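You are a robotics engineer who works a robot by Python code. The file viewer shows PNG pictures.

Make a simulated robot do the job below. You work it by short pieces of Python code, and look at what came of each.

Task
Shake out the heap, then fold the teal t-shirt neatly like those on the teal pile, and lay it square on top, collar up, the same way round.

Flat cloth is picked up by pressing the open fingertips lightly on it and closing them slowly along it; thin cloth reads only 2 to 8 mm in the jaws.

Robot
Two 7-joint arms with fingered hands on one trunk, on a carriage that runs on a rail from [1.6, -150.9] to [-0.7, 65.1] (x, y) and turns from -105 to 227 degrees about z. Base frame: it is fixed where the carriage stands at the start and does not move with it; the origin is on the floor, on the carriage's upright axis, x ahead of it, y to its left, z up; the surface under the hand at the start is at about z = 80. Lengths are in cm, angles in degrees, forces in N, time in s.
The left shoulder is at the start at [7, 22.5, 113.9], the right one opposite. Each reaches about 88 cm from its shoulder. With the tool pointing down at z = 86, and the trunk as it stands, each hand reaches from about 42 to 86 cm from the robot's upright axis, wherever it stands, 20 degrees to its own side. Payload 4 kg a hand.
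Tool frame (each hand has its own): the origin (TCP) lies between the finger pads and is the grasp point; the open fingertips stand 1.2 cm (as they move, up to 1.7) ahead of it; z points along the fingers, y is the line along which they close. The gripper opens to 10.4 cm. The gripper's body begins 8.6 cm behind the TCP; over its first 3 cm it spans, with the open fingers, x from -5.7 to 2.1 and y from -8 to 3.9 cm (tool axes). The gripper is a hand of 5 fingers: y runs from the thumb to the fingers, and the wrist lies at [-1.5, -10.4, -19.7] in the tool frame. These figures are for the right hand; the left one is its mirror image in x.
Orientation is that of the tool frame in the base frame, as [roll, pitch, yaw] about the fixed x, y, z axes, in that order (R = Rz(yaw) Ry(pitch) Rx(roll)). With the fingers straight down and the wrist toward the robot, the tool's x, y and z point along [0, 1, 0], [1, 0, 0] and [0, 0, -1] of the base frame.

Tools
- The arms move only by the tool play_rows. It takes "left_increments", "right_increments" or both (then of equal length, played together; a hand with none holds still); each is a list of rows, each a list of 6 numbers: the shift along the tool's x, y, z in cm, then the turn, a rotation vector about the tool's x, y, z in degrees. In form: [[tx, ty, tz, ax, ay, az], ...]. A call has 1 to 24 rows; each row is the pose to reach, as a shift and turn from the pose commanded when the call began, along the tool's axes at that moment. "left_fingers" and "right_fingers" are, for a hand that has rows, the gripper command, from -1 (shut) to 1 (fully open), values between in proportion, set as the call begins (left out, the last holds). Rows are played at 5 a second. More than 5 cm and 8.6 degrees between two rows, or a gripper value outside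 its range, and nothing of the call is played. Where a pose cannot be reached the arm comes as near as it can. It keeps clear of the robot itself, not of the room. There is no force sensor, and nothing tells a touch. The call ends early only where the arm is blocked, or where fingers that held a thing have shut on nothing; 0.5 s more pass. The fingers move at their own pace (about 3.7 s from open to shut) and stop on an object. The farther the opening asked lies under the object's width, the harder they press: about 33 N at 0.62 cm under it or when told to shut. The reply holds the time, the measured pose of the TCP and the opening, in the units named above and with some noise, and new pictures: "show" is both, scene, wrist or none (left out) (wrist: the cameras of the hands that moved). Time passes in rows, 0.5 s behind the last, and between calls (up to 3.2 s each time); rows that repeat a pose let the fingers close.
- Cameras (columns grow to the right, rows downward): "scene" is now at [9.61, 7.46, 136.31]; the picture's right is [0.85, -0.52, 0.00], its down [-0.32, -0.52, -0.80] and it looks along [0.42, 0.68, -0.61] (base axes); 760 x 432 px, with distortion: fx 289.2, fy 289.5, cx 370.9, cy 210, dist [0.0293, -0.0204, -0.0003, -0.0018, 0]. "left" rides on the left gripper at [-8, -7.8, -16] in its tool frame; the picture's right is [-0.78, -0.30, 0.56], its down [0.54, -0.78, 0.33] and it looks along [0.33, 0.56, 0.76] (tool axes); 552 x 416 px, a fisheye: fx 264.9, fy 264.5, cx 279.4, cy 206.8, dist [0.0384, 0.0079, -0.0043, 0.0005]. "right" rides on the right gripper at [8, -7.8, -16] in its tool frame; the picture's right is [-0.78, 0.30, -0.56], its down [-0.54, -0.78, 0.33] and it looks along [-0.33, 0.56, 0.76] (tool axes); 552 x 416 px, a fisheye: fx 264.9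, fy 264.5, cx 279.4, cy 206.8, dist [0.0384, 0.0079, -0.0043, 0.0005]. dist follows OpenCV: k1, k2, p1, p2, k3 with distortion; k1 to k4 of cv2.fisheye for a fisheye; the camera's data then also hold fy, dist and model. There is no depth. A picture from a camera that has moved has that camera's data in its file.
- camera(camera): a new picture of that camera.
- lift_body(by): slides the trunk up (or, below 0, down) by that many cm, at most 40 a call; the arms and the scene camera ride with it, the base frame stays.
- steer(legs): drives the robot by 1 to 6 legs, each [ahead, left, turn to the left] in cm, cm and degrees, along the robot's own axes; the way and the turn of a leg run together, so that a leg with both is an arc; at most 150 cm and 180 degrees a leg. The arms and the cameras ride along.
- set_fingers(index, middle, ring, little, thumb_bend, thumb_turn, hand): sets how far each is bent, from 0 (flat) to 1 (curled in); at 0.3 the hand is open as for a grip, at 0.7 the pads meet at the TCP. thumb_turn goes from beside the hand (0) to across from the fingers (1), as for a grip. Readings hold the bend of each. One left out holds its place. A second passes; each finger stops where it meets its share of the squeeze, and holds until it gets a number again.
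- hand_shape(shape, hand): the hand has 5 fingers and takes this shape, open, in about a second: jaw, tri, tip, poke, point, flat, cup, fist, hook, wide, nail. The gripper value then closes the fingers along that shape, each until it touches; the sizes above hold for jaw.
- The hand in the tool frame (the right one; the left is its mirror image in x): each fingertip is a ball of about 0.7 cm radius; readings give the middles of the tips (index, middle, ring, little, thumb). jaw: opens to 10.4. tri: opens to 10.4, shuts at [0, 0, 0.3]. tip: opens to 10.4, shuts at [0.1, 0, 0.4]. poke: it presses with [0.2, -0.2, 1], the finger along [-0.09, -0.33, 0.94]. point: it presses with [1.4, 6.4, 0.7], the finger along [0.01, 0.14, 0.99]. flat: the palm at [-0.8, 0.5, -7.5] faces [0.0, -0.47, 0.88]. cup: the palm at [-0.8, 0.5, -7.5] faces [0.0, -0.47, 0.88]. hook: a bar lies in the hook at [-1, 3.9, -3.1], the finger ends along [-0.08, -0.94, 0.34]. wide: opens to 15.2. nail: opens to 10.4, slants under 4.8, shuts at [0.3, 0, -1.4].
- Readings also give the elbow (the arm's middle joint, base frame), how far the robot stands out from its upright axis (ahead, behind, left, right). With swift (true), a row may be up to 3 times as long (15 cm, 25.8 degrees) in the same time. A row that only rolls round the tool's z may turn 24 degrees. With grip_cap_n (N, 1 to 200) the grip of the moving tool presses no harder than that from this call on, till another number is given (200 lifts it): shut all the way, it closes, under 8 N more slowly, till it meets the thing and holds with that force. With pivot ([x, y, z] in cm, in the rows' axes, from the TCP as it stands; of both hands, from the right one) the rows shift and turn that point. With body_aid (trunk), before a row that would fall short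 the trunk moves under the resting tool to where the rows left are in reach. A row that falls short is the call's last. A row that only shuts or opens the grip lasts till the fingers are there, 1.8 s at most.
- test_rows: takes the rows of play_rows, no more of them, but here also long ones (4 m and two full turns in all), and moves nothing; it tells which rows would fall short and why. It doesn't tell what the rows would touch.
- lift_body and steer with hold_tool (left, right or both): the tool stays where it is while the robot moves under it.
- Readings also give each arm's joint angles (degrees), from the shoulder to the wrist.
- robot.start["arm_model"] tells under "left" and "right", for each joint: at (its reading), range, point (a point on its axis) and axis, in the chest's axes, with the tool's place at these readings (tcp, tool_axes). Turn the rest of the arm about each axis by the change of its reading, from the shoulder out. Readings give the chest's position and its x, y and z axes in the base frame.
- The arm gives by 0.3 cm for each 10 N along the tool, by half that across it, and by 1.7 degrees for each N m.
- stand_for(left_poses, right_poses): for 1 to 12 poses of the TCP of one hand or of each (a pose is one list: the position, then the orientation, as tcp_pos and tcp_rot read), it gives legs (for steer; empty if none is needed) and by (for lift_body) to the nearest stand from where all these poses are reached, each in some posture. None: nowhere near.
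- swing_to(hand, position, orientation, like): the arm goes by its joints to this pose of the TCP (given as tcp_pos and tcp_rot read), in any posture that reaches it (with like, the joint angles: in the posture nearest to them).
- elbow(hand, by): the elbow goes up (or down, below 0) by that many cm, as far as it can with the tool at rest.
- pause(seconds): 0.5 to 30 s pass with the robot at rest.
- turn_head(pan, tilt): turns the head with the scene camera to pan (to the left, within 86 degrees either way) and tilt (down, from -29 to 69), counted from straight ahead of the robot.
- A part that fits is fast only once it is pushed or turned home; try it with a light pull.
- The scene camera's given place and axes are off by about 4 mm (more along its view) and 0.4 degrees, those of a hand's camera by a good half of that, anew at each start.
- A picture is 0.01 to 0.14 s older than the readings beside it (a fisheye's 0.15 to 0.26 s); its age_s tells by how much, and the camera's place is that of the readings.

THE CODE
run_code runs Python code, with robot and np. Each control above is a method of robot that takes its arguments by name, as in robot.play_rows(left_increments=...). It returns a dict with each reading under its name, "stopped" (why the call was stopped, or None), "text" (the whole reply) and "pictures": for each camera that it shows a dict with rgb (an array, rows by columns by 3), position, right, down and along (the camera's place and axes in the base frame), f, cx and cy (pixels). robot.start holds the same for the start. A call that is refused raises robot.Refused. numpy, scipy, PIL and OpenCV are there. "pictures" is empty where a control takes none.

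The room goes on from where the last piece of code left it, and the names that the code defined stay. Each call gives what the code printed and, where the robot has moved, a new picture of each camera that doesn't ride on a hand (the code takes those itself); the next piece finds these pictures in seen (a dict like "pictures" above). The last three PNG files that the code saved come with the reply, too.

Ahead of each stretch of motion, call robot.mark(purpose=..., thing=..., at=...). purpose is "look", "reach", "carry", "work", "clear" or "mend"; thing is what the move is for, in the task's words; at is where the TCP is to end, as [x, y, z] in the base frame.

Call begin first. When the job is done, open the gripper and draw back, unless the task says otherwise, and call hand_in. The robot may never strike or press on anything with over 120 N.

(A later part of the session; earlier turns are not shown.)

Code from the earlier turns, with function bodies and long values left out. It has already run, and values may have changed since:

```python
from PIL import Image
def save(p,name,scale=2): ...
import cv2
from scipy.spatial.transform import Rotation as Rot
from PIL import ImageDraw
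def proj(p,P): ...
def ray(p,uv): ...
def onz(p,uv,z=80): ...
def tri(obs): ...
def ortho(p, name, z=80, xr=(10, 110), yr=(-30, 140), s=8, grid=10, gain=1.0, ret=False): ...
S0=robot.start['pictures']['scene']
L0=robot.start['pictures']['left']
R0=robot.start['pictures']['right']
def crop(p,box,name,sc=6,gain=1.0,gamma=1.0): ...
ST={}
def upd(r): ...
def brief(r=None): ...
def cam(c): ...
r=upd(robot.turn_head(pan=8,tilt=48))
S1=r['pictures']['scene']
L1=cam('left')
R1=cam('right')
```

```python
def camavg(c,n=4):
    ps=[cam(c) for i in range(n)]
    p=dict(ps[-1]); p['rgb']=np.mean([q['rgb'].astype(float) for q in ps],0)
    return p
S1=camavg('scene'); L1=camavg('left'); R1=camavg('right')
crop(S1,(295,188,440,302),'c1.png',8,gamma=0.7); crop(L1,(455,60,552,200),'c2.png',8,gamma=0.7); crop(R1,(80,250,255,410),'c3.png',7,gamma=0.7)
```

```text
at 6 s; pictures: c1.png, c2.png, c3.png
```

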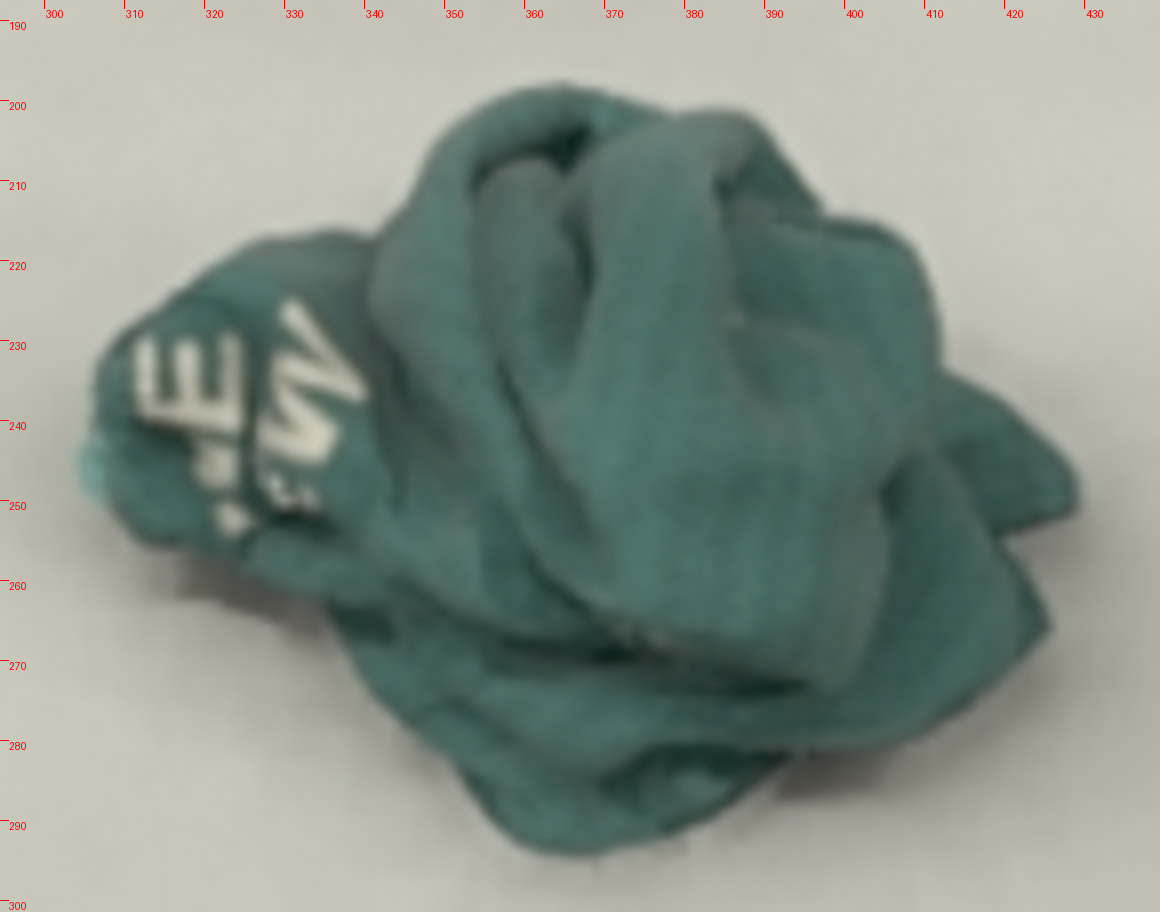

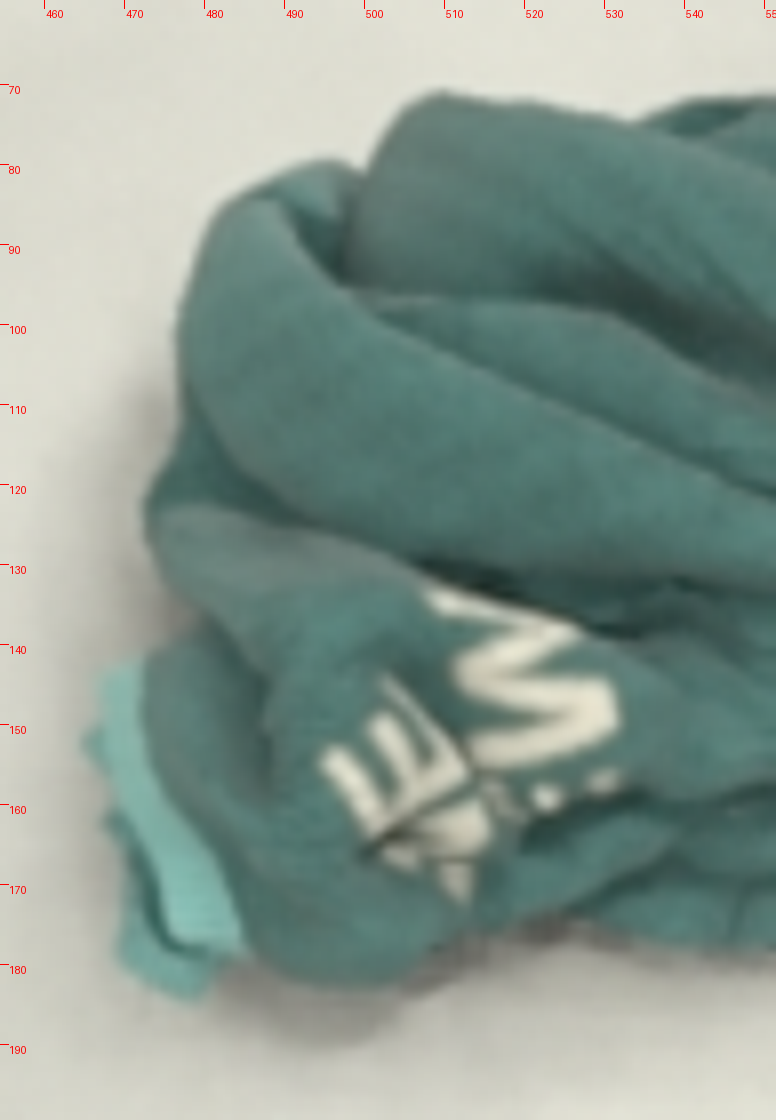

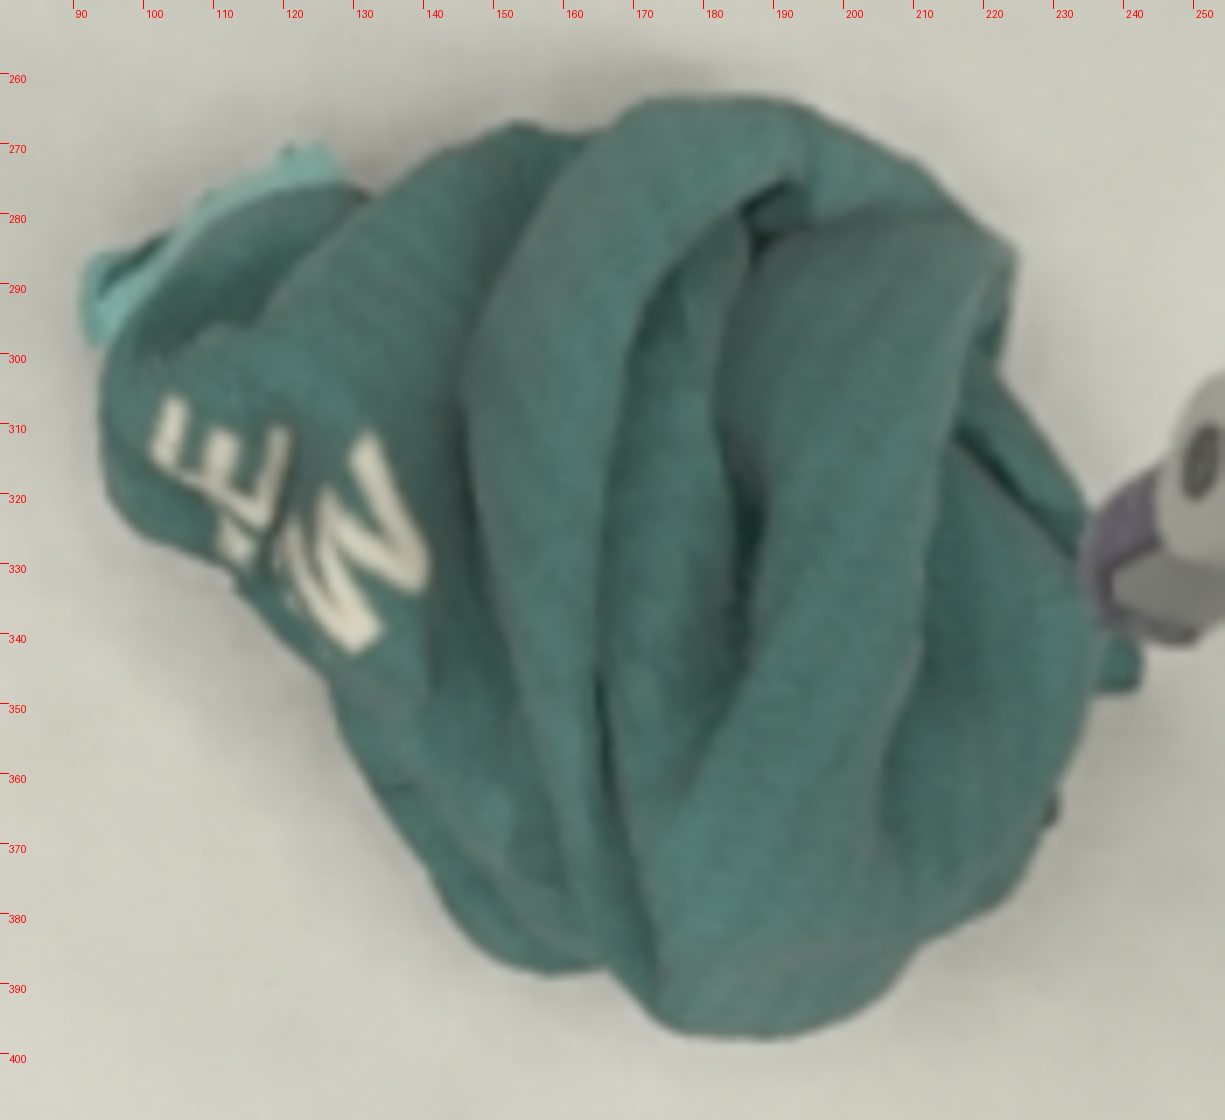

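```python
print('collar far',tri([(L1,(468,143)),(R1,(125,271))]))
print('collar near',tri([(L1,(476,177)),(R1,(94,296))]))
print('collar low near',tri([(L1,(470,179)),(R1,(93,287))]))
print('E top',tri([(L1,(495,154)),(R1,(104.5,307)),(S1,(312.5,230))]))
print('W',tri([(L1,(509,134)),(R1,(131.5,312)),(S1,(331,225.5))]))
print('top',tri([(L1,(508,73)),(R1,(219,282)),(S1,(385,203))]))
AM=robot.start['arm_model']
def fk(h,q,full=False):
    m=AM[h]; R=np.eye(3); t=np.zeros(3); pts=[]; axs=[]
    for i in range(7):
        a=np.array(m['axis'][i]); a=a/np.linalg.norm(a); p=np.array(m['point'][i])
        pts.append(R@p+t); axs.append(R@a)
        Ri=Rot.from_rotvec(a*np.radians(q[i]-m['at'][i])).as_matrix()
        t=R@(p-Ri@p)+t; R=R@Ri
    P=R@np.array(m['tcp'])+t; T=R@np.array(m['tool_axes']).T
    return (P,T,np.array(pts),np.array(axs)) if full else (P,T)
def ik(h,P,T,q0,it=80,marg=4):
    q=np.array(q0,float); rg=np.array(AM[h]['range']); lo=rg[:,0]+marg; hi=rg[:,1]-marg
    for k in range(it):
        p,t,pts,axs=fk(h,q,True)
        e=np.r_[P-p,20*Rot.from_matrix(T@t.T).as_rotvec()]
        if np.linalg.norm(e)<0.05: break
        J=np.r_[np.cross(axs,p-pts).T,20*axs.T]
        w=np.ones(7)
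        for rep in range(2):
            Jw=J*w; dq=w*(Jw.T@np.linalg.solve(Jw@Jw.T+4*np.eye(6),e))
            w=np.where(((q<=lo+1e-6)&(dq<0))|((q>=hi-1e-6)&(dq>0)),0,w)
        dq=np.degrees(dq); dq*=min(1,15/np.abs(dq).max())
        q=np.clip(q+dq,lo,hi)
    return q,np.linalg.norm(e)
def tochest(P,T,base=None,cz=None):
    b=base if base is not None else ST['robot x, y, heading']; cz=cz if cz is not None else ST['chest position'][2]
    Rz=Rot.from_euler('z',b[2],degrees=True).as_matrix()
    return Rz.T@(np.array(P,float)-np.array([b[0],b[1],cz])),Rz.T@T
def eul(e): return Rot.from_euler('xyz',e,degrees=True).as_matrix()
def toeul(T): return Rot.from_matrix(T).as_euler('xyz',degrees=True).round(1).tolist()
def ori(yaw=0,tx=0,ty=0):
    # fingers down; yaw = heading of tool y (thumb->fingers); tx>0 tips the fingers toward tool +y (forward); ty>0 tips them toward tool +x (left)
    T=Rot.from_euler('z',yaw,degrees=True).as_matrix()@eul([180,0,90])
    return T@Rot.from_euler('y',ty,degrees=True).as_matrix()@Rot.from_euler('x',-tx,degrees=True).as_matrix()
def pose(h): return np.array(ST[h+'_tcp_pos'],float),eul(ST[h+'_tcp_rot'])
CMD={}
def cur(h):
    P,T=pose(h)
    if h in CMD:
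        p,t=CMD[h]
        if np.linalg.norm(p-P)<1.2 and np.degrees(Rot.from_matrix(t.T@T).magnitude())<3: return p,t
    return P,T
def rows_of(h,poses):
    P,T=cur(h)
    return [np.r_[T.T@(np.array(p,float)-P),np.degrees(Rot.from_matrix(T.T@t).as_rotvec())].round(3).tolist() for p,t in poses]
def seg(a,b,n,ease=False):
    out=[]; rv=Rot.from_matrix(a[1].T@b[1]).as_rotvec()
    for i in range(1,n+1):
        s=i/n
        if ease: s=0.5*s+0.5*(3*s*s-2*s**3)
        out.append((np.array(a[0],float)*(1-s)+np.array(b[0],float)*s,a[1]@Rot.from_rotvec(rv*s).as_matrix()))
    return out
def nsteps(a,b,v=4.5,w=8):
    return max(1,int(np.ceil(max(np.linalg.norm(np.array(a[0],float)-np.array(b[0],float))/v,np.degrees(Rot.from_matrix(a[1].T@b[1]).magnitude())/w))))
def path(wl=None,wr=None,v=4.5,w=8):
    # waypoint lists (same length if both) -> row poses
    W={h:[cur(h)]+list(x) for h,x in(('left',wl),('right',wr)) if x}
    out={h:[] for h in W}; m=len(next(iter(W.values())))
    for i in range(1,m):
        vi=v[i-1] if isinstance(v,(list,tuple)) else v
        n=max(nsteps(x[i-1],x[i],vi,w) for x in W.values())
        for h in W: out[h]+=seg(W[h][i-1],W[h][i],n)
    return out
def play(rp,lf=None,rf=None,**kw):
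    n=len(next(iter(rp.values()))); k=int(np.ceil(n/24)); sz=int(np.ceil(n/k))
    for i in range(0,n,sz):
        a=dict(kw)
        for h in rp: a[h+'_increments']=rows_of(h,rp[h][i:i+sz])
        if i==0:
            if lf is not None: a['left_fingers']=lf
            if rf is not None: a['right_fingers']=rf
        r=upd(robot.play_rows(**a))
        for h in rp: CMD[h]=(np.array(rp[h][i:i+sz][-1][0],float),rp[h][i:i+sz][-1][1])
        if r['stopped']:
            print('STOPPED',r['stopped']); CMD.clear(); break
    return r
def test(rp,**kw):
    n=len(next(iter(rp.values()))); idx=list(range(n)) if n<=24 else sorted(set(np.linspace(0,n-1,24).round().astype(int)))
    a=dict(kw)
    for h in rp: a[h+'_increments']=rows_of(h,[rp[h][i] for i in idx])
    r=robot.test_rows(**a); print(r['text']); return r
for h in('left','right'):
    print(fk(h,ST[h+'_joint angles'])[0],tochest(*pose(h))[0])
print(ori(0,20,0)[:,2],ori(0,0,20)[:,2])
ortho(R1,'o3.png',z=83,xr=(35,70),yr=(55,100),s=20,grid=5,gain=1.4)
```

```text
collar far (array([53.81002642, 82.42297328, 82.78412638]), array([0.11, 0.11]))
collar near (array([47.9942238 , 85.04617945, 81.82009344]), array([0.12, 0.12]))
collar low near (array([48.97090387, 85.84089399, 80.48669314]), array([0.13, 0.13]))
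E top (array([47.29571134, 82.45607644, 87.64638967]), array([0.16, 0.12, 0.16]))
W (array([48.37034948, 78.72896589, 88.45121318]), array([0.28, 0.31, 0.17]))
top (array([58.38578462, 68.28131686, 86.82215782]), array([0.68, 0.77, 0.67]))
[41.92747442 44.83510503 -3.03753592] [41.82174547 44.87306102 -3.03      ]
[57.01565002  8.99028957 -1.63218726] [56.97424015  9.07945259 -1.6       ]
[ 3.42020143e-01 -7.59437276e-17 -9.39692621e-01] [ 1.91022884e-16  3.42020143e-01 -9.39692621e-01]
at 6 s; pictures: o3.png
```

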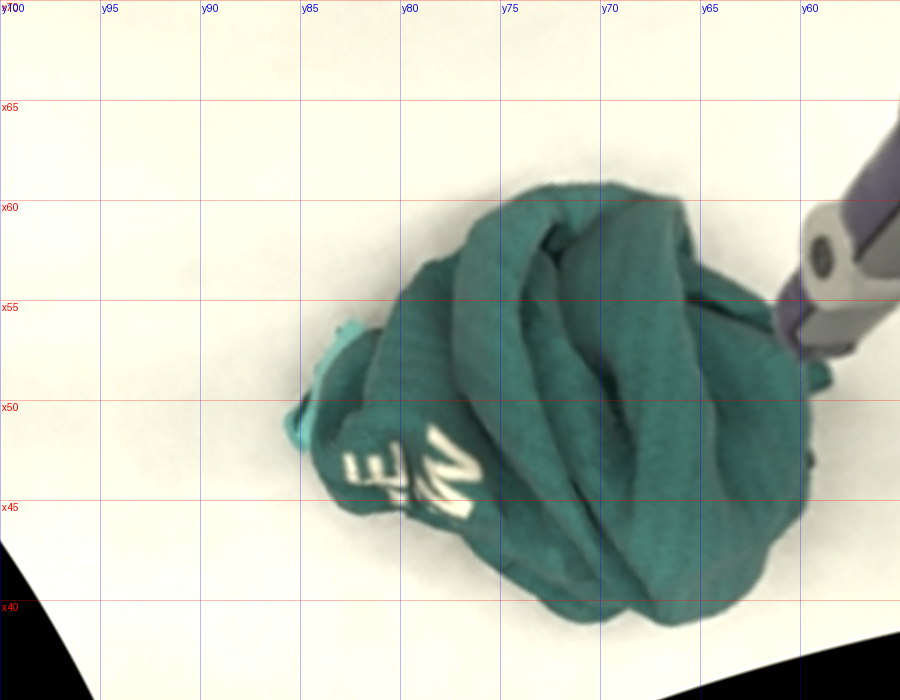

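```python
def g(gap): return float(np.clip(gap/10.4*2-1,-1,1))
rp=path(wl=[(np.array([50.8,86.5,94]),ori(-25,0,-5))],wr=[(np.array([52,46,110]),ori(35))])
r=test(rp)
```

```text
every row is in reach
left fingertips at the last pose, as now bent (base frame): [[55.8, 83.5, 93.7], [56.6, 84.9, 93.5], [57.4, 86.5, 93.7], [57.8, 88.1, 95.5], [45.4, 89.0, 93.8]]
right fingertips at the last pose, as now bent (base frame): [[56.4, 49.8, 109.7], [57.5, 48.5, 109.6], [58.4, 47.1, 110.0], [59.1, 45.7, 111.9], [47.2, 42.6, 109.8]]
at 6 s; pictures: scene
```

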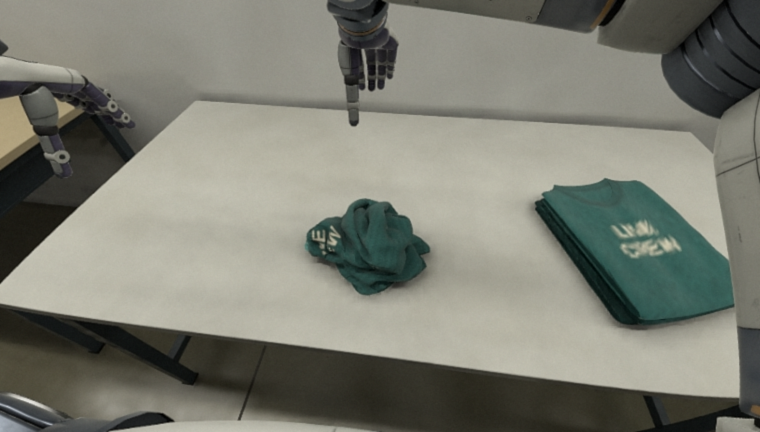

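```python
robot.mark(purpose='reach',thing='collar of the teal t-shirt',at=[51,84.5,81.5])
r=play(rp); brief()
L2=camavg('left'); R2=camavg('right'); S2=camavg('scene',2)
crop(L2,(180,120,520,416),'c1.png',3.5,gamma=0.75); save(R2,'r.png',1.5)
```

```text
t 8.3 stopped None base [-0.62, 64.36, -0.1] chest [-0.64, 64.32, 113.92]
  left [50.84, 86.37, 94.01] [-179.9, 5.1, 65.0] gap 10.37 q [-47.5, 123.1, 36.6, 118.8, 83.0, -31.9, 39.1] elb [21.9, 114.6, 126.0]
  right [52.1, 45.79, 109.9] [179.9, 0.0, 124.8] gap 10.37 q [111.4, 57.2, -88.7, 109.9, -85.1, 69.0, -159.0] elb [25.1, 14.3, 121.3]
at 8 s; pictures: scene, c1.png, r.png
```

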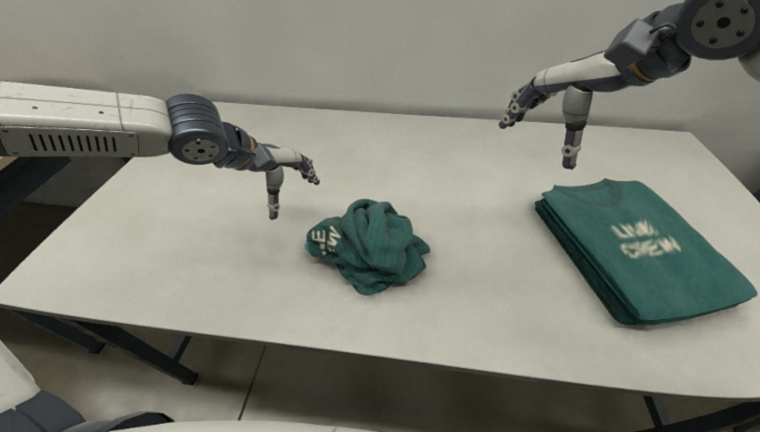

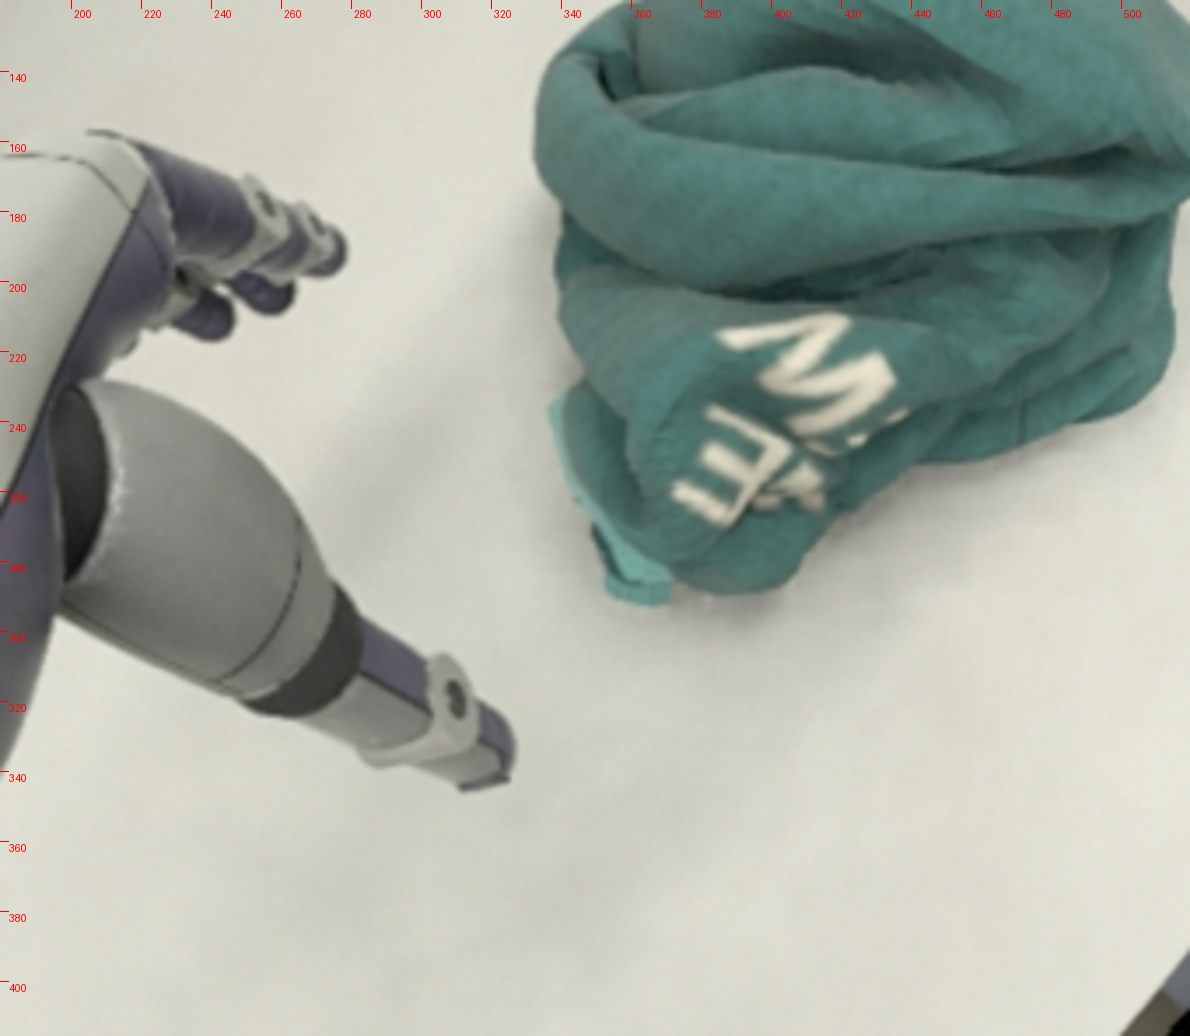

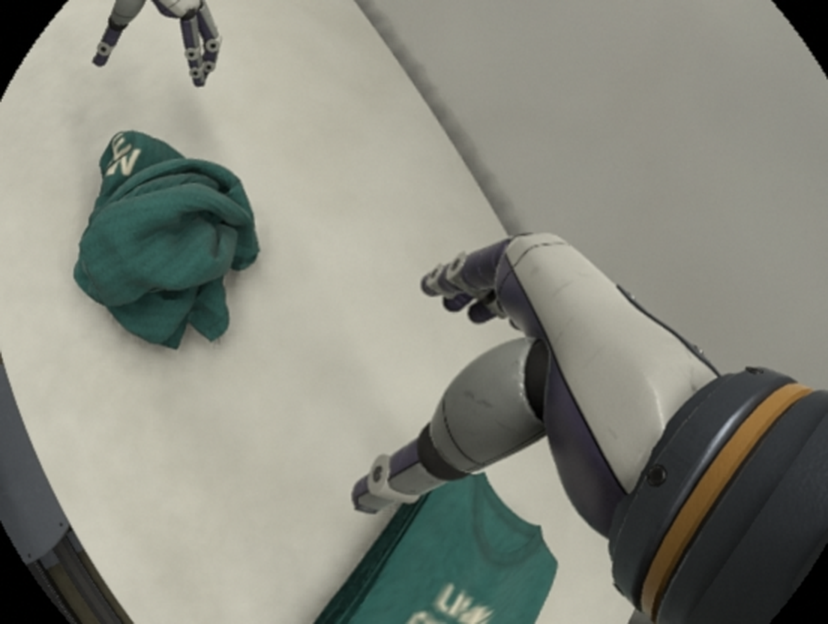

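```python
print('collar far',tri([(L1,(468,143)),(R1,(125,271)),(L2,(338,235))]))
print('collar near',tri([(L1,(476,177)),(R1,(94,296)),(L2,(361,285))]))
print('collar low near',tri([(L1,(470,179)),(R1,(93,287)),(L2,(354,289))]))
def edgepts(p,z,axis,lo,hi,rng,n=12):
    out=[]
    G=cv2.cvtColor(p['rgb'].astype(np.float32),cv2.COLOR_RGB2GRAY)
    for o in np.linspace(*rng,n):
        s=np.arange(lo,hi,0.05)
        P=np.stack([s,np.full_like(s,o),np.full_like(s,z)],-1) if axis==0 else np.stack([np.full_like(s,o),s,np.full_like(s,z)],-1)
        uv=proj(p,P).astype(np.float32)
        v=cv2.remap(G,uv[None,:,0],uv[None,:,1],cv2.INTER_LINEAR)[0]
        from scipy.ndimage import gaussian_filter1d as gf
        d=np.abs(gf(v,4,order=1)); out.append(s[d.argmax()])
    return np.round(out,1)
for z in(79,80,81):
    print(z,'near',[np.median(edgepts(p,z,0,23,31,(65,80))) for p in(S0,S1,L0,L1)],'left',[np.median(edgepts(p,z,1,138,152,(32,45))) for p in(S1,L1)], 'right',[np.median(edgepts(p,z,1,-38,-26,(46,60))) for p in(R0,S2)])
```

```text
collar far (array([53.80251581, 82.31151624, 82.42012137]), array([0.11, 0.24, 0.23]))
collar near (array([47.98360188, 85.02665147, 81.76075883]), array([0.14, 0.1 , 0.05]))
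collar low near (array([48.86442315, 85.86744499, 80.38676843]), array([0.13, 0.22, 0.24]))
79 near [np.float64(27.35), np.float64(27.6), np.float64(27.05), np.float64(23.0)] left [np.float64(147.35000000000002), np.float64(148.3)] right [np.float64(-33.2), np.float64(-38.0)]
80 near [np.float64(27.0), np.float64(27.35), np.float64(27.2), np.float64(23.0)] left [np.float64(145.9), np.float64(147.3)] right [np.float64(-32.2), np.float64(-38.0)]
81 near [np.float64(26.7), np.float64(27.1), np.float64(27.3), np.float64(23.0)] left [np.float64(144.4), np.float64(146.3)] right [np.float64(-31.2), np.float64(-38.0)]
at 8 s; pictures: none, as the robot has not moved
```

```python
T=ori(-25,0,-5)
rp=path(wl=[(np.array([51.2,85.6,85]),T),(np.array([50.9,84.1,82.0]),T)],v=[4.5,2])
r=play(rp,lf=g(9.0)); brief()
r=play({'left':[cur('left')]*2},lf=-1); brief()
while ST['left_finger_gap']>1.0 and ST['t']<18:
    g0=ST['left_finger_gap']
    r=play({'left':[cur('left')]},lf=-1); brief()
    if abs(g0-ST['left_finger_gap'])<0.1: break
print(ST['left_bend'],ST['left_fingertips'])
L3=camavg('left',2)
crop(L3,(180,120,520,416),'c1.png',3.5,gamma=0.75)
```

```text
t 10.6 stopped None base [-0.62, 64.36, -0.1] chest [-0.65, 64.33, 113.9]
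  left [50.85, 84.09, 81.97] [-179.9, 5.1, 65.1] gap 9.09 q [-66.2, 131.3, 35.0, 115.3, 44.4, -23.0, 73.7] elb [28.3, 111.6, 121.8]
  right [52.06, 45.83, 109.95] [179.8, 0.0, 124.8] gap 10.37 q [111.5, 57.2, -88.7, 109.9, -85.1, 69.1, -158.9] elb [25.1, 14.3, 121.3]
t 14.8 stopped None base [-0.62, 64.36, -0.1] chest [-0.65, 64.33, 113.9]
  left [50.85, 84.07, 81.97] [-179.9, 5.1, 65.0] gap 0.0 q [-66.2, 131.3, 35.0, 115.3, 44.4, -23.0, 73.7] elb [28.3, 111.6, 121.8]
  right [52.07, 45.83, 109.94] [179.8, 0.0, 124.8] gap 10.37 q [111.5, 57.2, -88.7, 109.9, -85.1, 69.1, -158.9] elb [25.1, 14.3, 121.3]
[0.72, 0.71, 0.72, 0.72, 0.7, 1.0] [[-0.57, -0.21, 0.27], [1.09, 0.36, 0.55], [2.66, -0.03, -0.06], [4.17, 0.24, -1.19], [0.27, 0.14, 0.1]]
at 15 s; pictures: scene, c1.png
```

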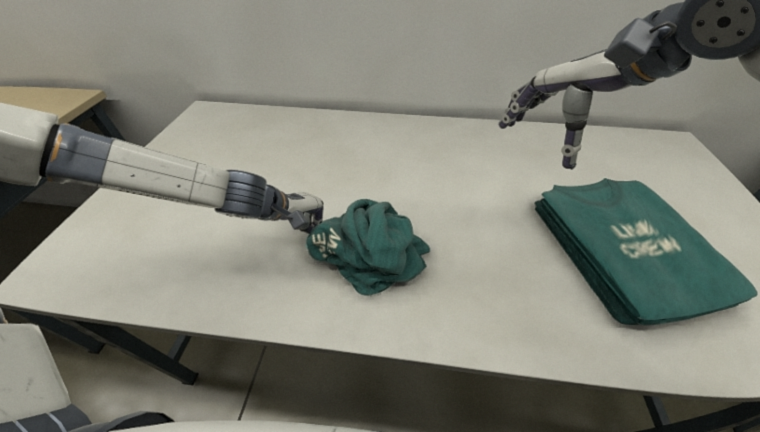

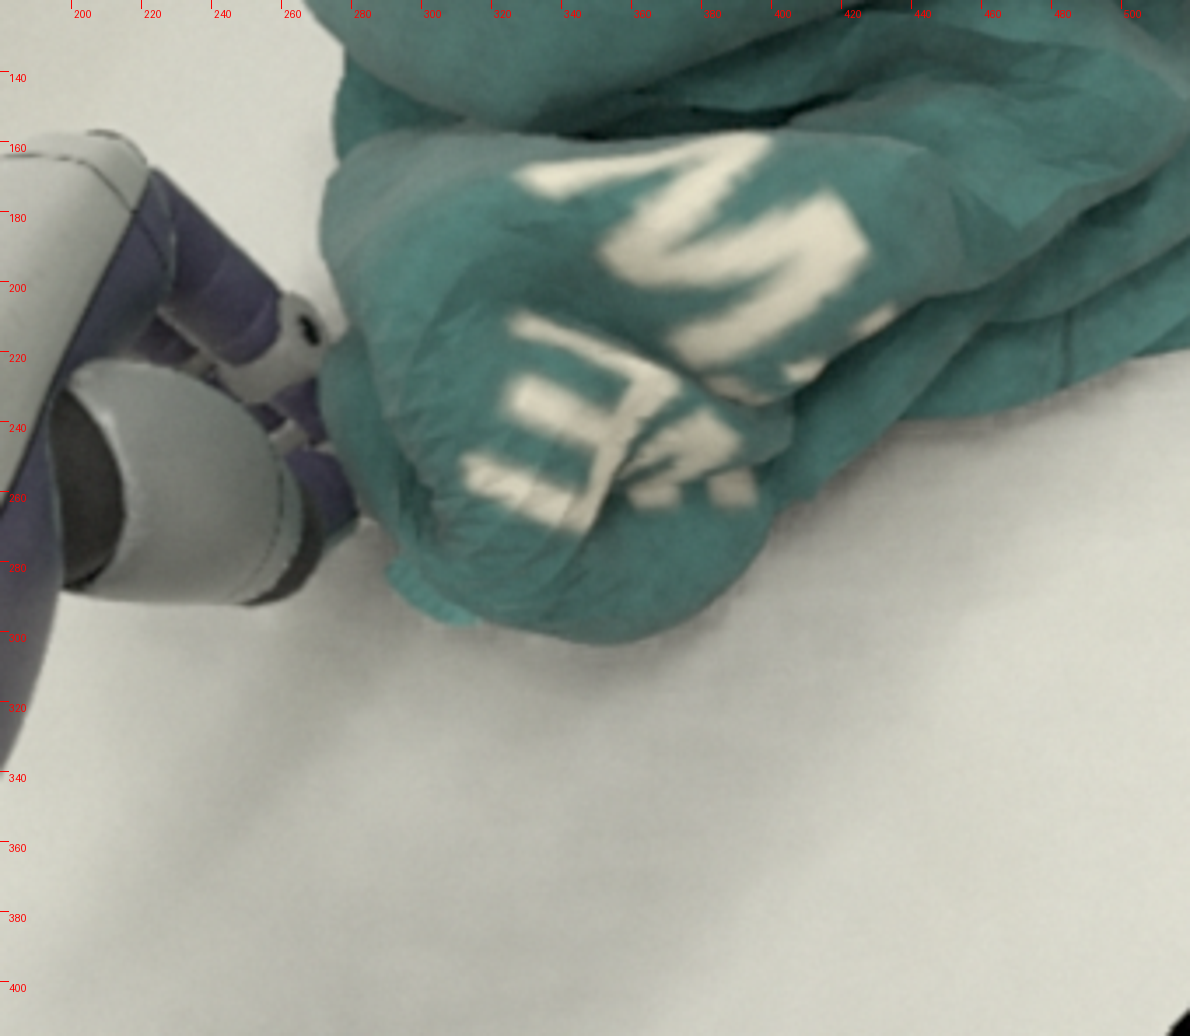

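```python
robot.mark(purpose='work',thing='lift the heap by its collar',at=[50.9,86,88])
rp=path(wl=[(np.array([50.9,86,88]),T)],v=2.5)
r=play(rp); brief()
print(ST['left_bend'],ST['left_fingertips'])
L3=camavg('left',2)
crop(L3,(180,120,520,416),'c1.png',3.5,gamma=0.75)
S3=camavg('scene',2); crop(S3,(260,170,440,302),'c2.png',6,gamma=0.7)
```

```text
t 15.9 stopped None base [-0.62, 64.35, -0.1] chest [-0.68, 64.31, 113.9]
  left [50.83, 85.96, 88.04] [180.0, 5.1, 65.0] gap 0.0 q [-48.7, 134.3, 22.7, 117.8, 60.8, -16.5, 64.5] elb [25.8, 110.6, 128.5]
  right [52.04, 45.8, 109.95] [179.8, 0.0, 124.8] gap 10.37 q [111.5, 57.2, -88.7, 109.9, -85.0, 69.1, -158.9] elb [25.1, 14.3, 121.3]
[0.71, 0.71, 0.72, 0.72, 0.7, 1.0] [[-0.62, -0.06, 0.22], [1.09, 0.36, 0.55], [2.66, -0.03, -0.06], [4.17, 0.24, -1.19], [0.27, 0.14, 0.1]]
at 17 s; pictures: scene, c1.png, c2.png
```

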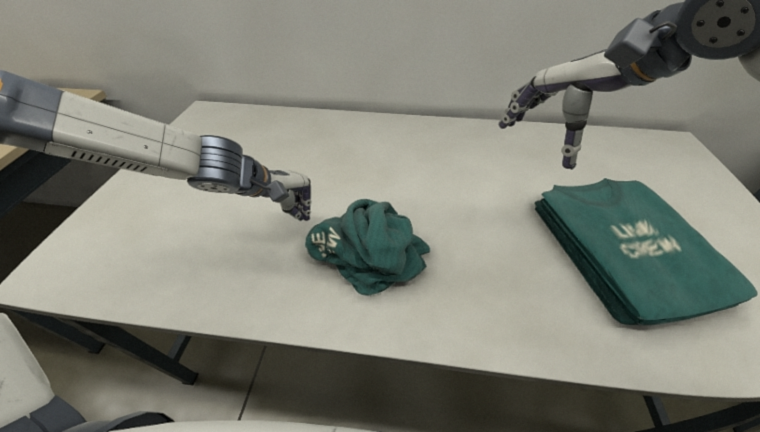

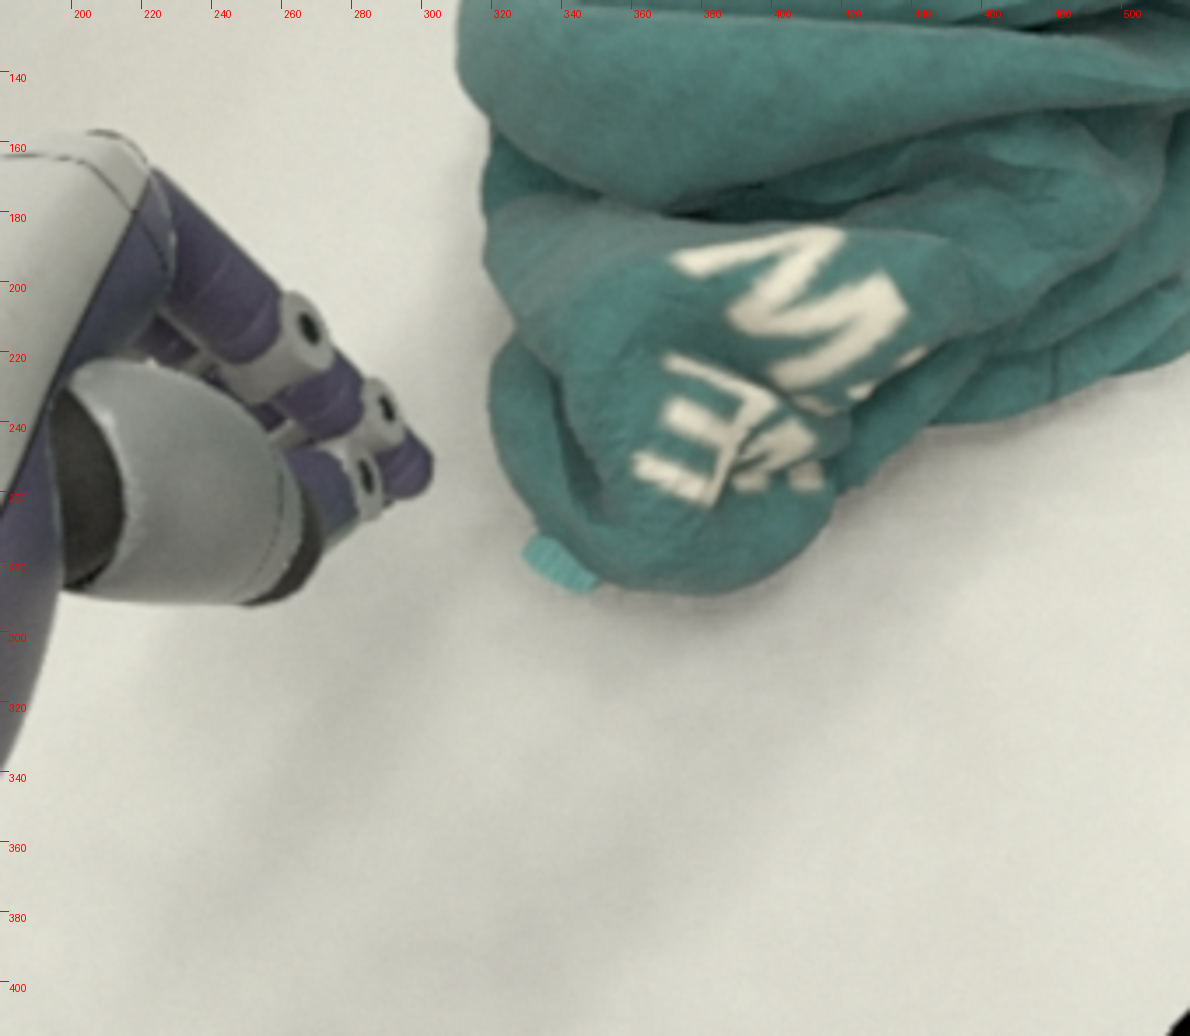

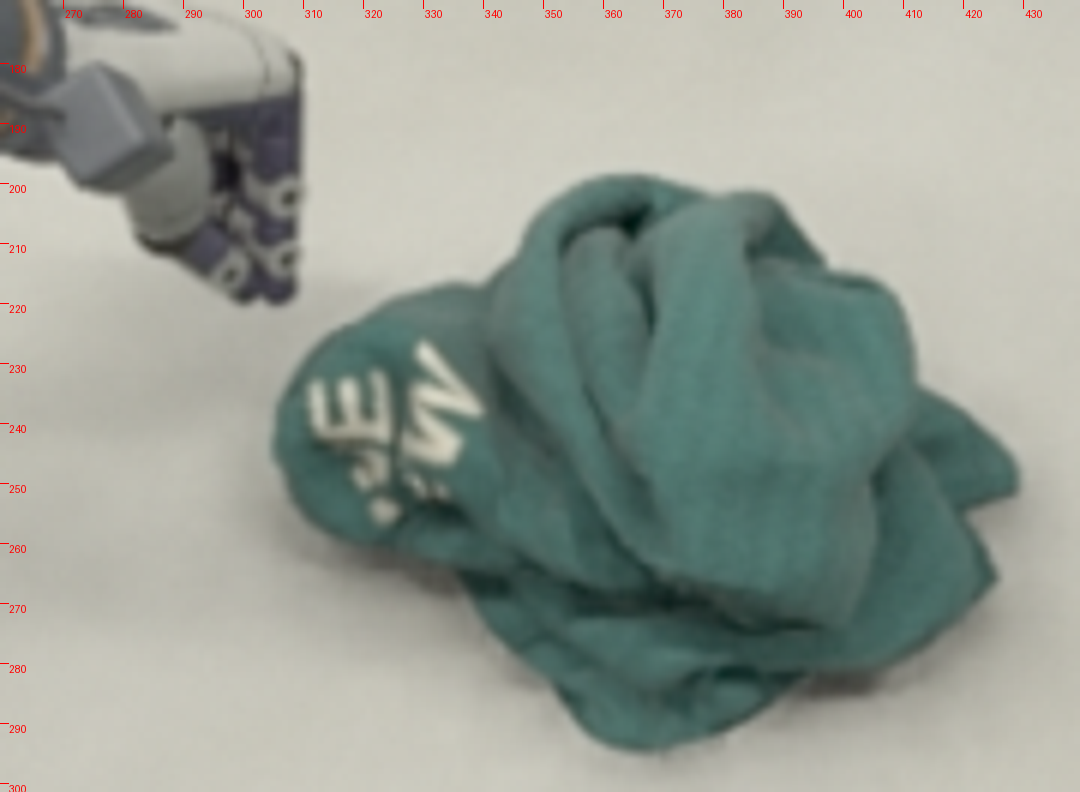

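```python
print(onz(L3,(340,280),80.7), onz(L3,(322,235),83))
print('E top',tri([(L3,(363,253)),(S3,(312,234))]))
R3=camavg('right',2)
ortho(L3,'o1.png',z=84,xr=(38,62),yr=(68,94),s=30,grid=2,gain=1.3)
ortho(S3,'o2.png',z=84,xr=(38,62),yr=(68,94),s=30,grid=2,gain=1.3)
```

```text
[48.64453219 85.28827054 80.7       ] [51.90986933 83.06302755 83.        ]
E top (array([46.41134247, 82.4114962 , 87.30316993]), array([0.05, 0.05]))
at 17 s; pictures: o1.png, o2.png
```

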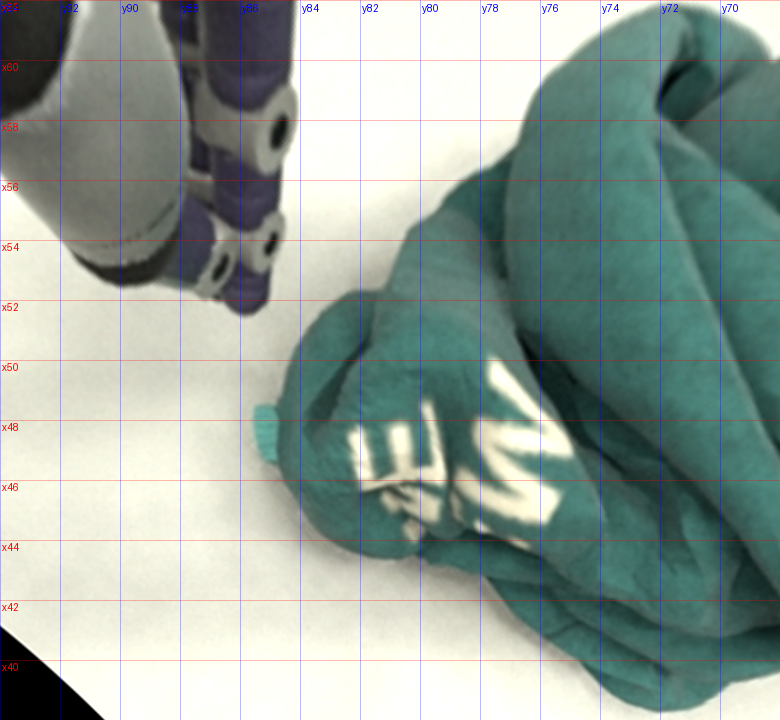

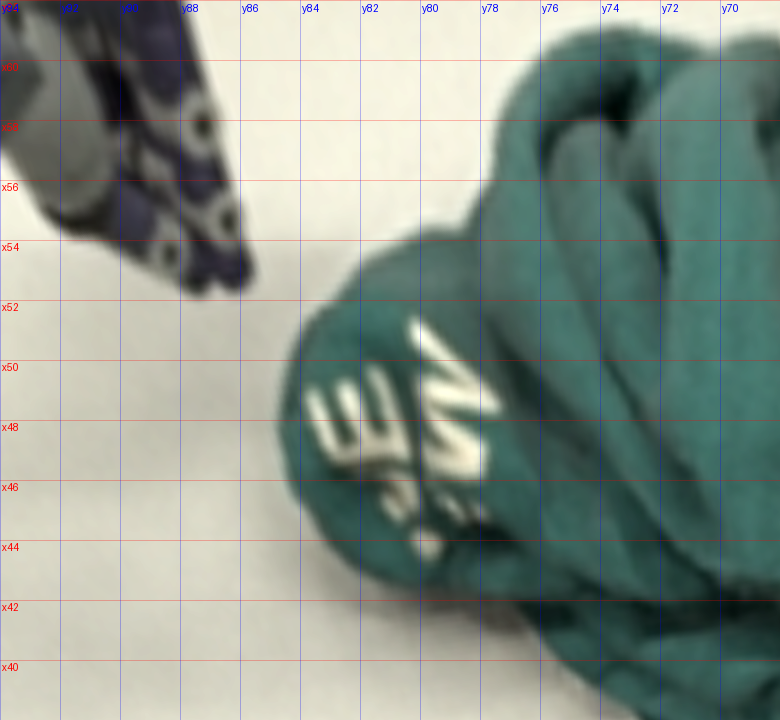

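```python
def shut(hs,maxn=4,**kw):
    for i in range(maxn):
        g0={h:ST[h+'_finger_gap'] for h in hs}
        r=play({h:[cur(h)]*(2 if i==0 else 1) for h in hs},lf=-1 if 'left' in hs else None,rf=-1 if 'right' in hs else None,**kw)
        if all(ST[h+'_finger_gap']<2.0 for h in hs) or all(abs(g0[h]-ST[h+'_finger_gap'])<0.15 for h in hs): break
    for h in hs: print(h,'gap',ST[h+'_finger_gap'],ST[h+'_bend'],ST[h+'_fingertips'])
T=ori(-8,0,-5)
rp=path(wl=[(np.array([48.6,84.5,89]),T),(np.array([48.4,82.6,85]),T),(np.array([48.3,81.6,81.9]),T)],v=[4.5,2.5,2])
r=test(rp)
if 'every row' in r['text']:
    robot.mark(purpose='mend',thing='grasp the collar lobe anew',at=[48.3,81.6,81.9])
    r=play({'left':[cur('left')]*2},lf=1); print(ST['left_finger_gap'],ST['t'])
    r=play(rp); brief()
    L4=camavg('left',2)
    crop(L4,(180,120,520,416),'c1.png',3,gamma=0.75)
```

```text
every row is in reach
left fingertips at the last pose, as now bent (base frame): [[48.5, 80.7, 81.6], [48.8, 82.7, 81.3], [49.0, 84.2, 81.6], [49.5, 85.7, 82.7], [48.0, 81.8, 81.8]]
9.82 18.7
t 20.6 stopped None base [-0.62, 64.35, -0.1] chest [-0.64, 64.28, 113.87]
  left [48.23, 81.5, 81.86] [-179.9, 5.2, 81.8] gap 9.82 q [-66.5, 137.4, 34.9, 124.3, 30.2, -41.7, 107.9] elb [30.7, 109.0, 122.7]
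  right [52.08, 45.78, 109.92] [179.8, 0.0, 124.8] gap 10.37 q [111.5, 57.1, -88.7, 109.9, -85.0, 69.1, -158.9] elb [25.1, 14.4, 121.3]
at 21 s; pictures: scene, c1.png
```

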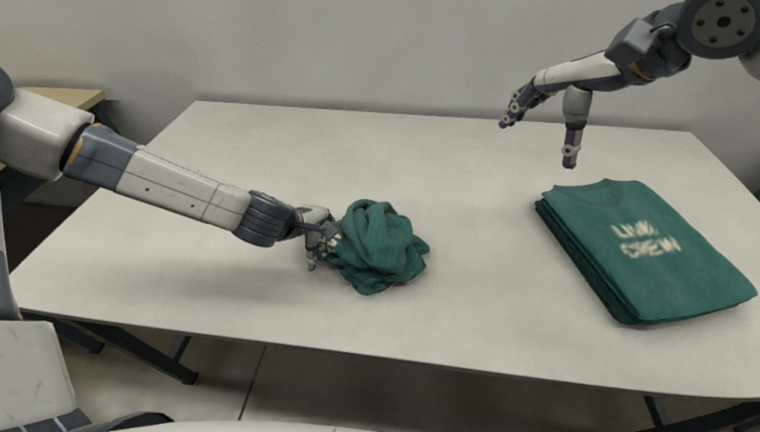

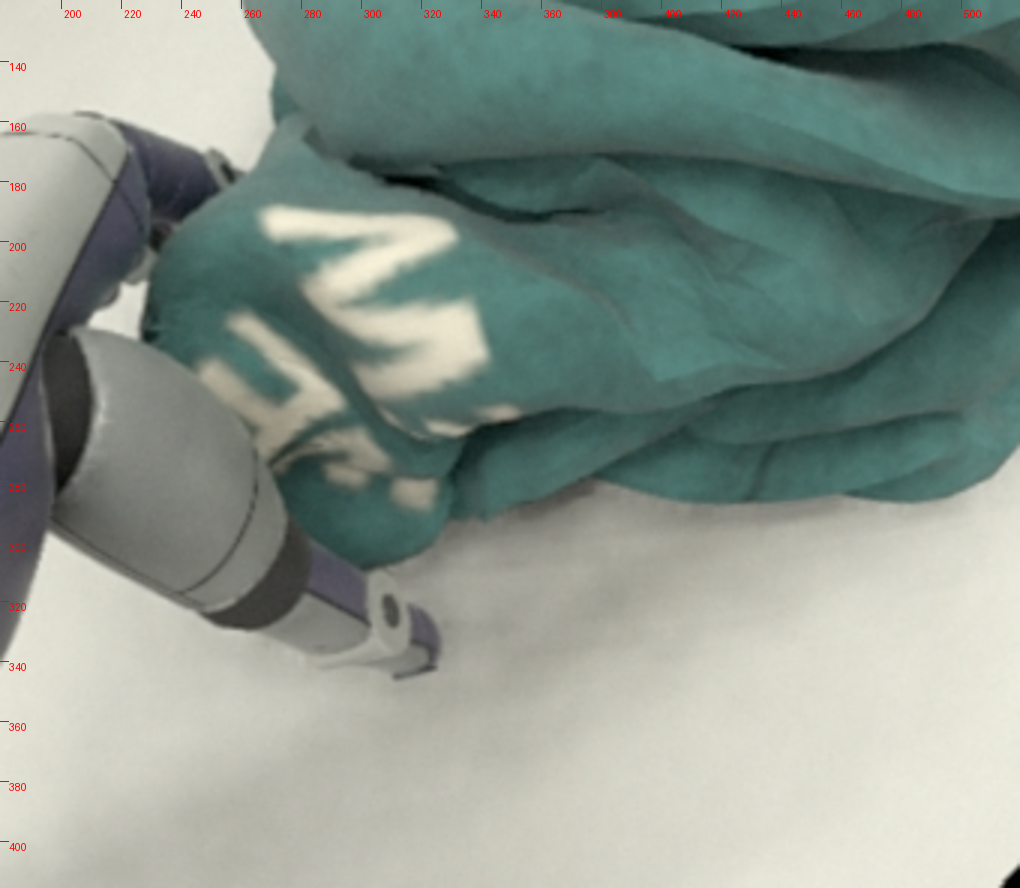

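```python
shut(['left']); brief()
L4=camavg('left',2)
crop(L4,(180,120,520,416),'c1.png',3,gamma=0.75)
rp=path(wl=[(np.array([52,82,100]),ori(-15,0,-10)),(np.array([54,80,130]),ori(-15,0,-50))])
r=test(rp)
```

```text
left gap 0.0 [0.69, 0.7, 0.71, 0.72, 0.67, 1.0] [[-0.59, 0.54, 0.57], [1.2, 0.32, 0.56], [2.68, -0.01, 0.08], [4.32, 0.16, -1.19], [-0.04, -1.2, 0.23]]
t 25.8 stopped None base [-0.62, 64.36, -0.1] chest [-0.68, 64.32, 113.87]
  left [48.26, 81.54, 82.0] [-179.9, 5.2, 81.7] gap 0.0 q [-66.2, 137.4, 34.9, 124.3, 30.6, -41.6, 107.7] elb [30.6, 109.01, 122.8]
  right [52.04, 45.82, 109.95] [179.8, 0.0, 124.8] gap 10.37 q [111.5, 57.1, -88.7, 109.9, -85.0, 69.1, -158.9] elb [25.1, 14.3, 121.3]
every row is in reach
left fingertips at the last pose, as now bent (base frame): [[54.3, 79.1, 130.1], [54.4, 80.3, 128.8], [54.4, 81.6, 127.9], [55.1, 83.5, 127.5], [52.8, 80.1, 129.8]]
at 26 s; pictures: scene, c1.png
```

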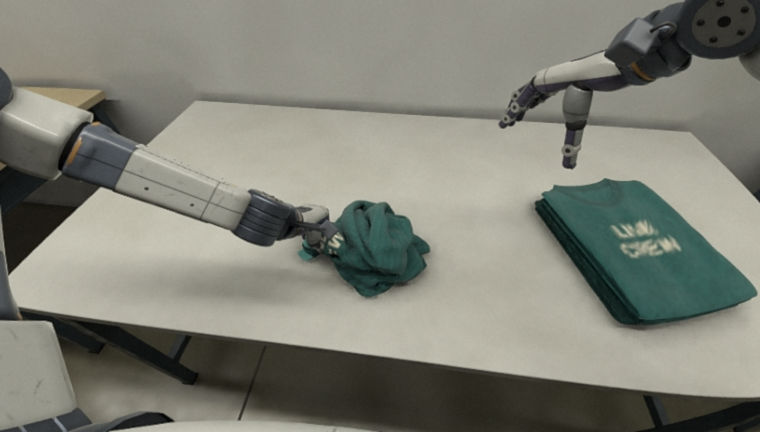

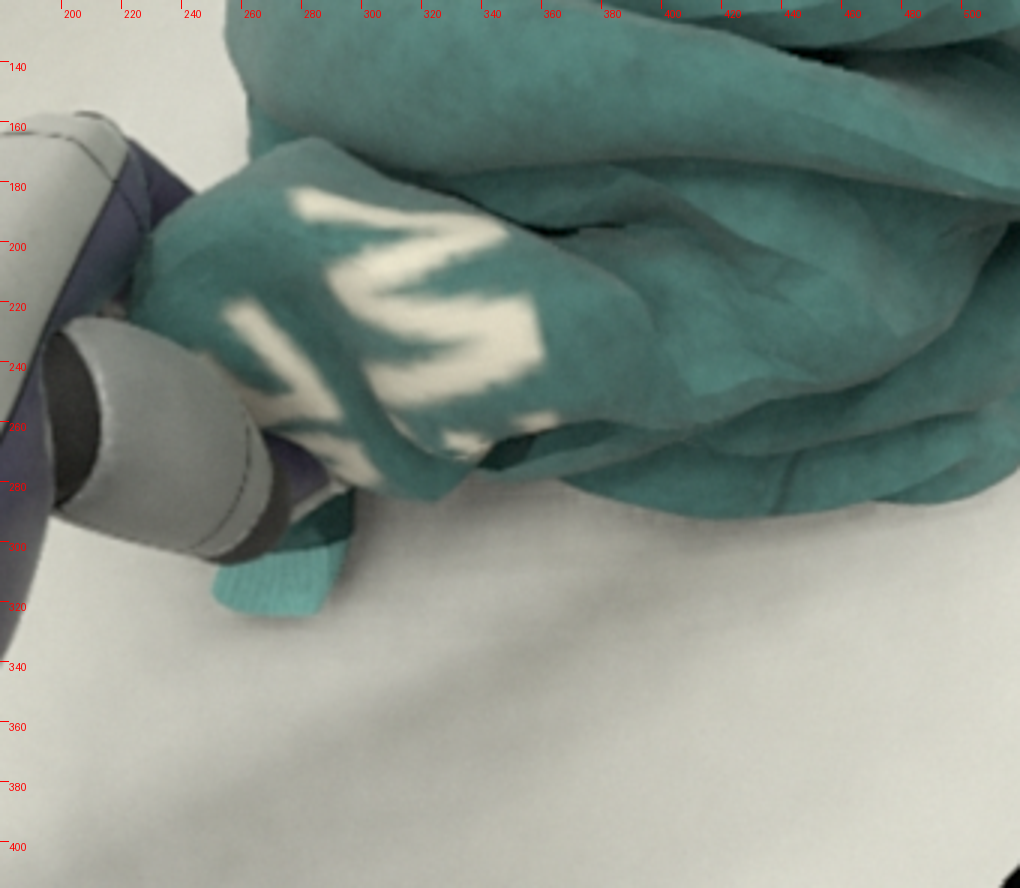

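```python
robot.mark(purpose='work',thing='lift the heap to shake it out',at=[54,80,130])
rp=path(wl=[(np.array([52,82,100]),ori(-15,0,-10)),(np.array([54,80,130]),ori(-15,0,-50))],v=[3,4])
r=play(rp); brief(); print(ST['left_fingertips'])
save(cam('left'),'l.png',1.5); save(cam('right'),'r.png',1.5)
```

```text
t 29.4 stopped None base [-0.62, 64.36, -0.1] chest [-0.63, 64.32, 113.89]
  left [54.03, 80.0, 130.03] [180.0, 50.0, 74.7] gap 0.0 q [-39.0, 128.8, 63.3, 84.8, 150.0, -56.4, 28.3] elb [21.3, 112.2, 131.0]
  right [52.09, 45.83, 109.94] [179.8, 0.0, 124.8] gap 10.37 q [111.5, 57.1, -88.7, 109.9, -85.0, 69.1, -158.9] elb [25.1, 14.3, 121.3]
[[-0.66, 0.5, 0.39], [1.17, 0.27, 0.55], [2.82, 0.02, 0.08], [4.32, 0.16, -1.19], [-0.04, -1.2, 0.23]]
at 30 s; pictures: scene, l.png, r.png
```

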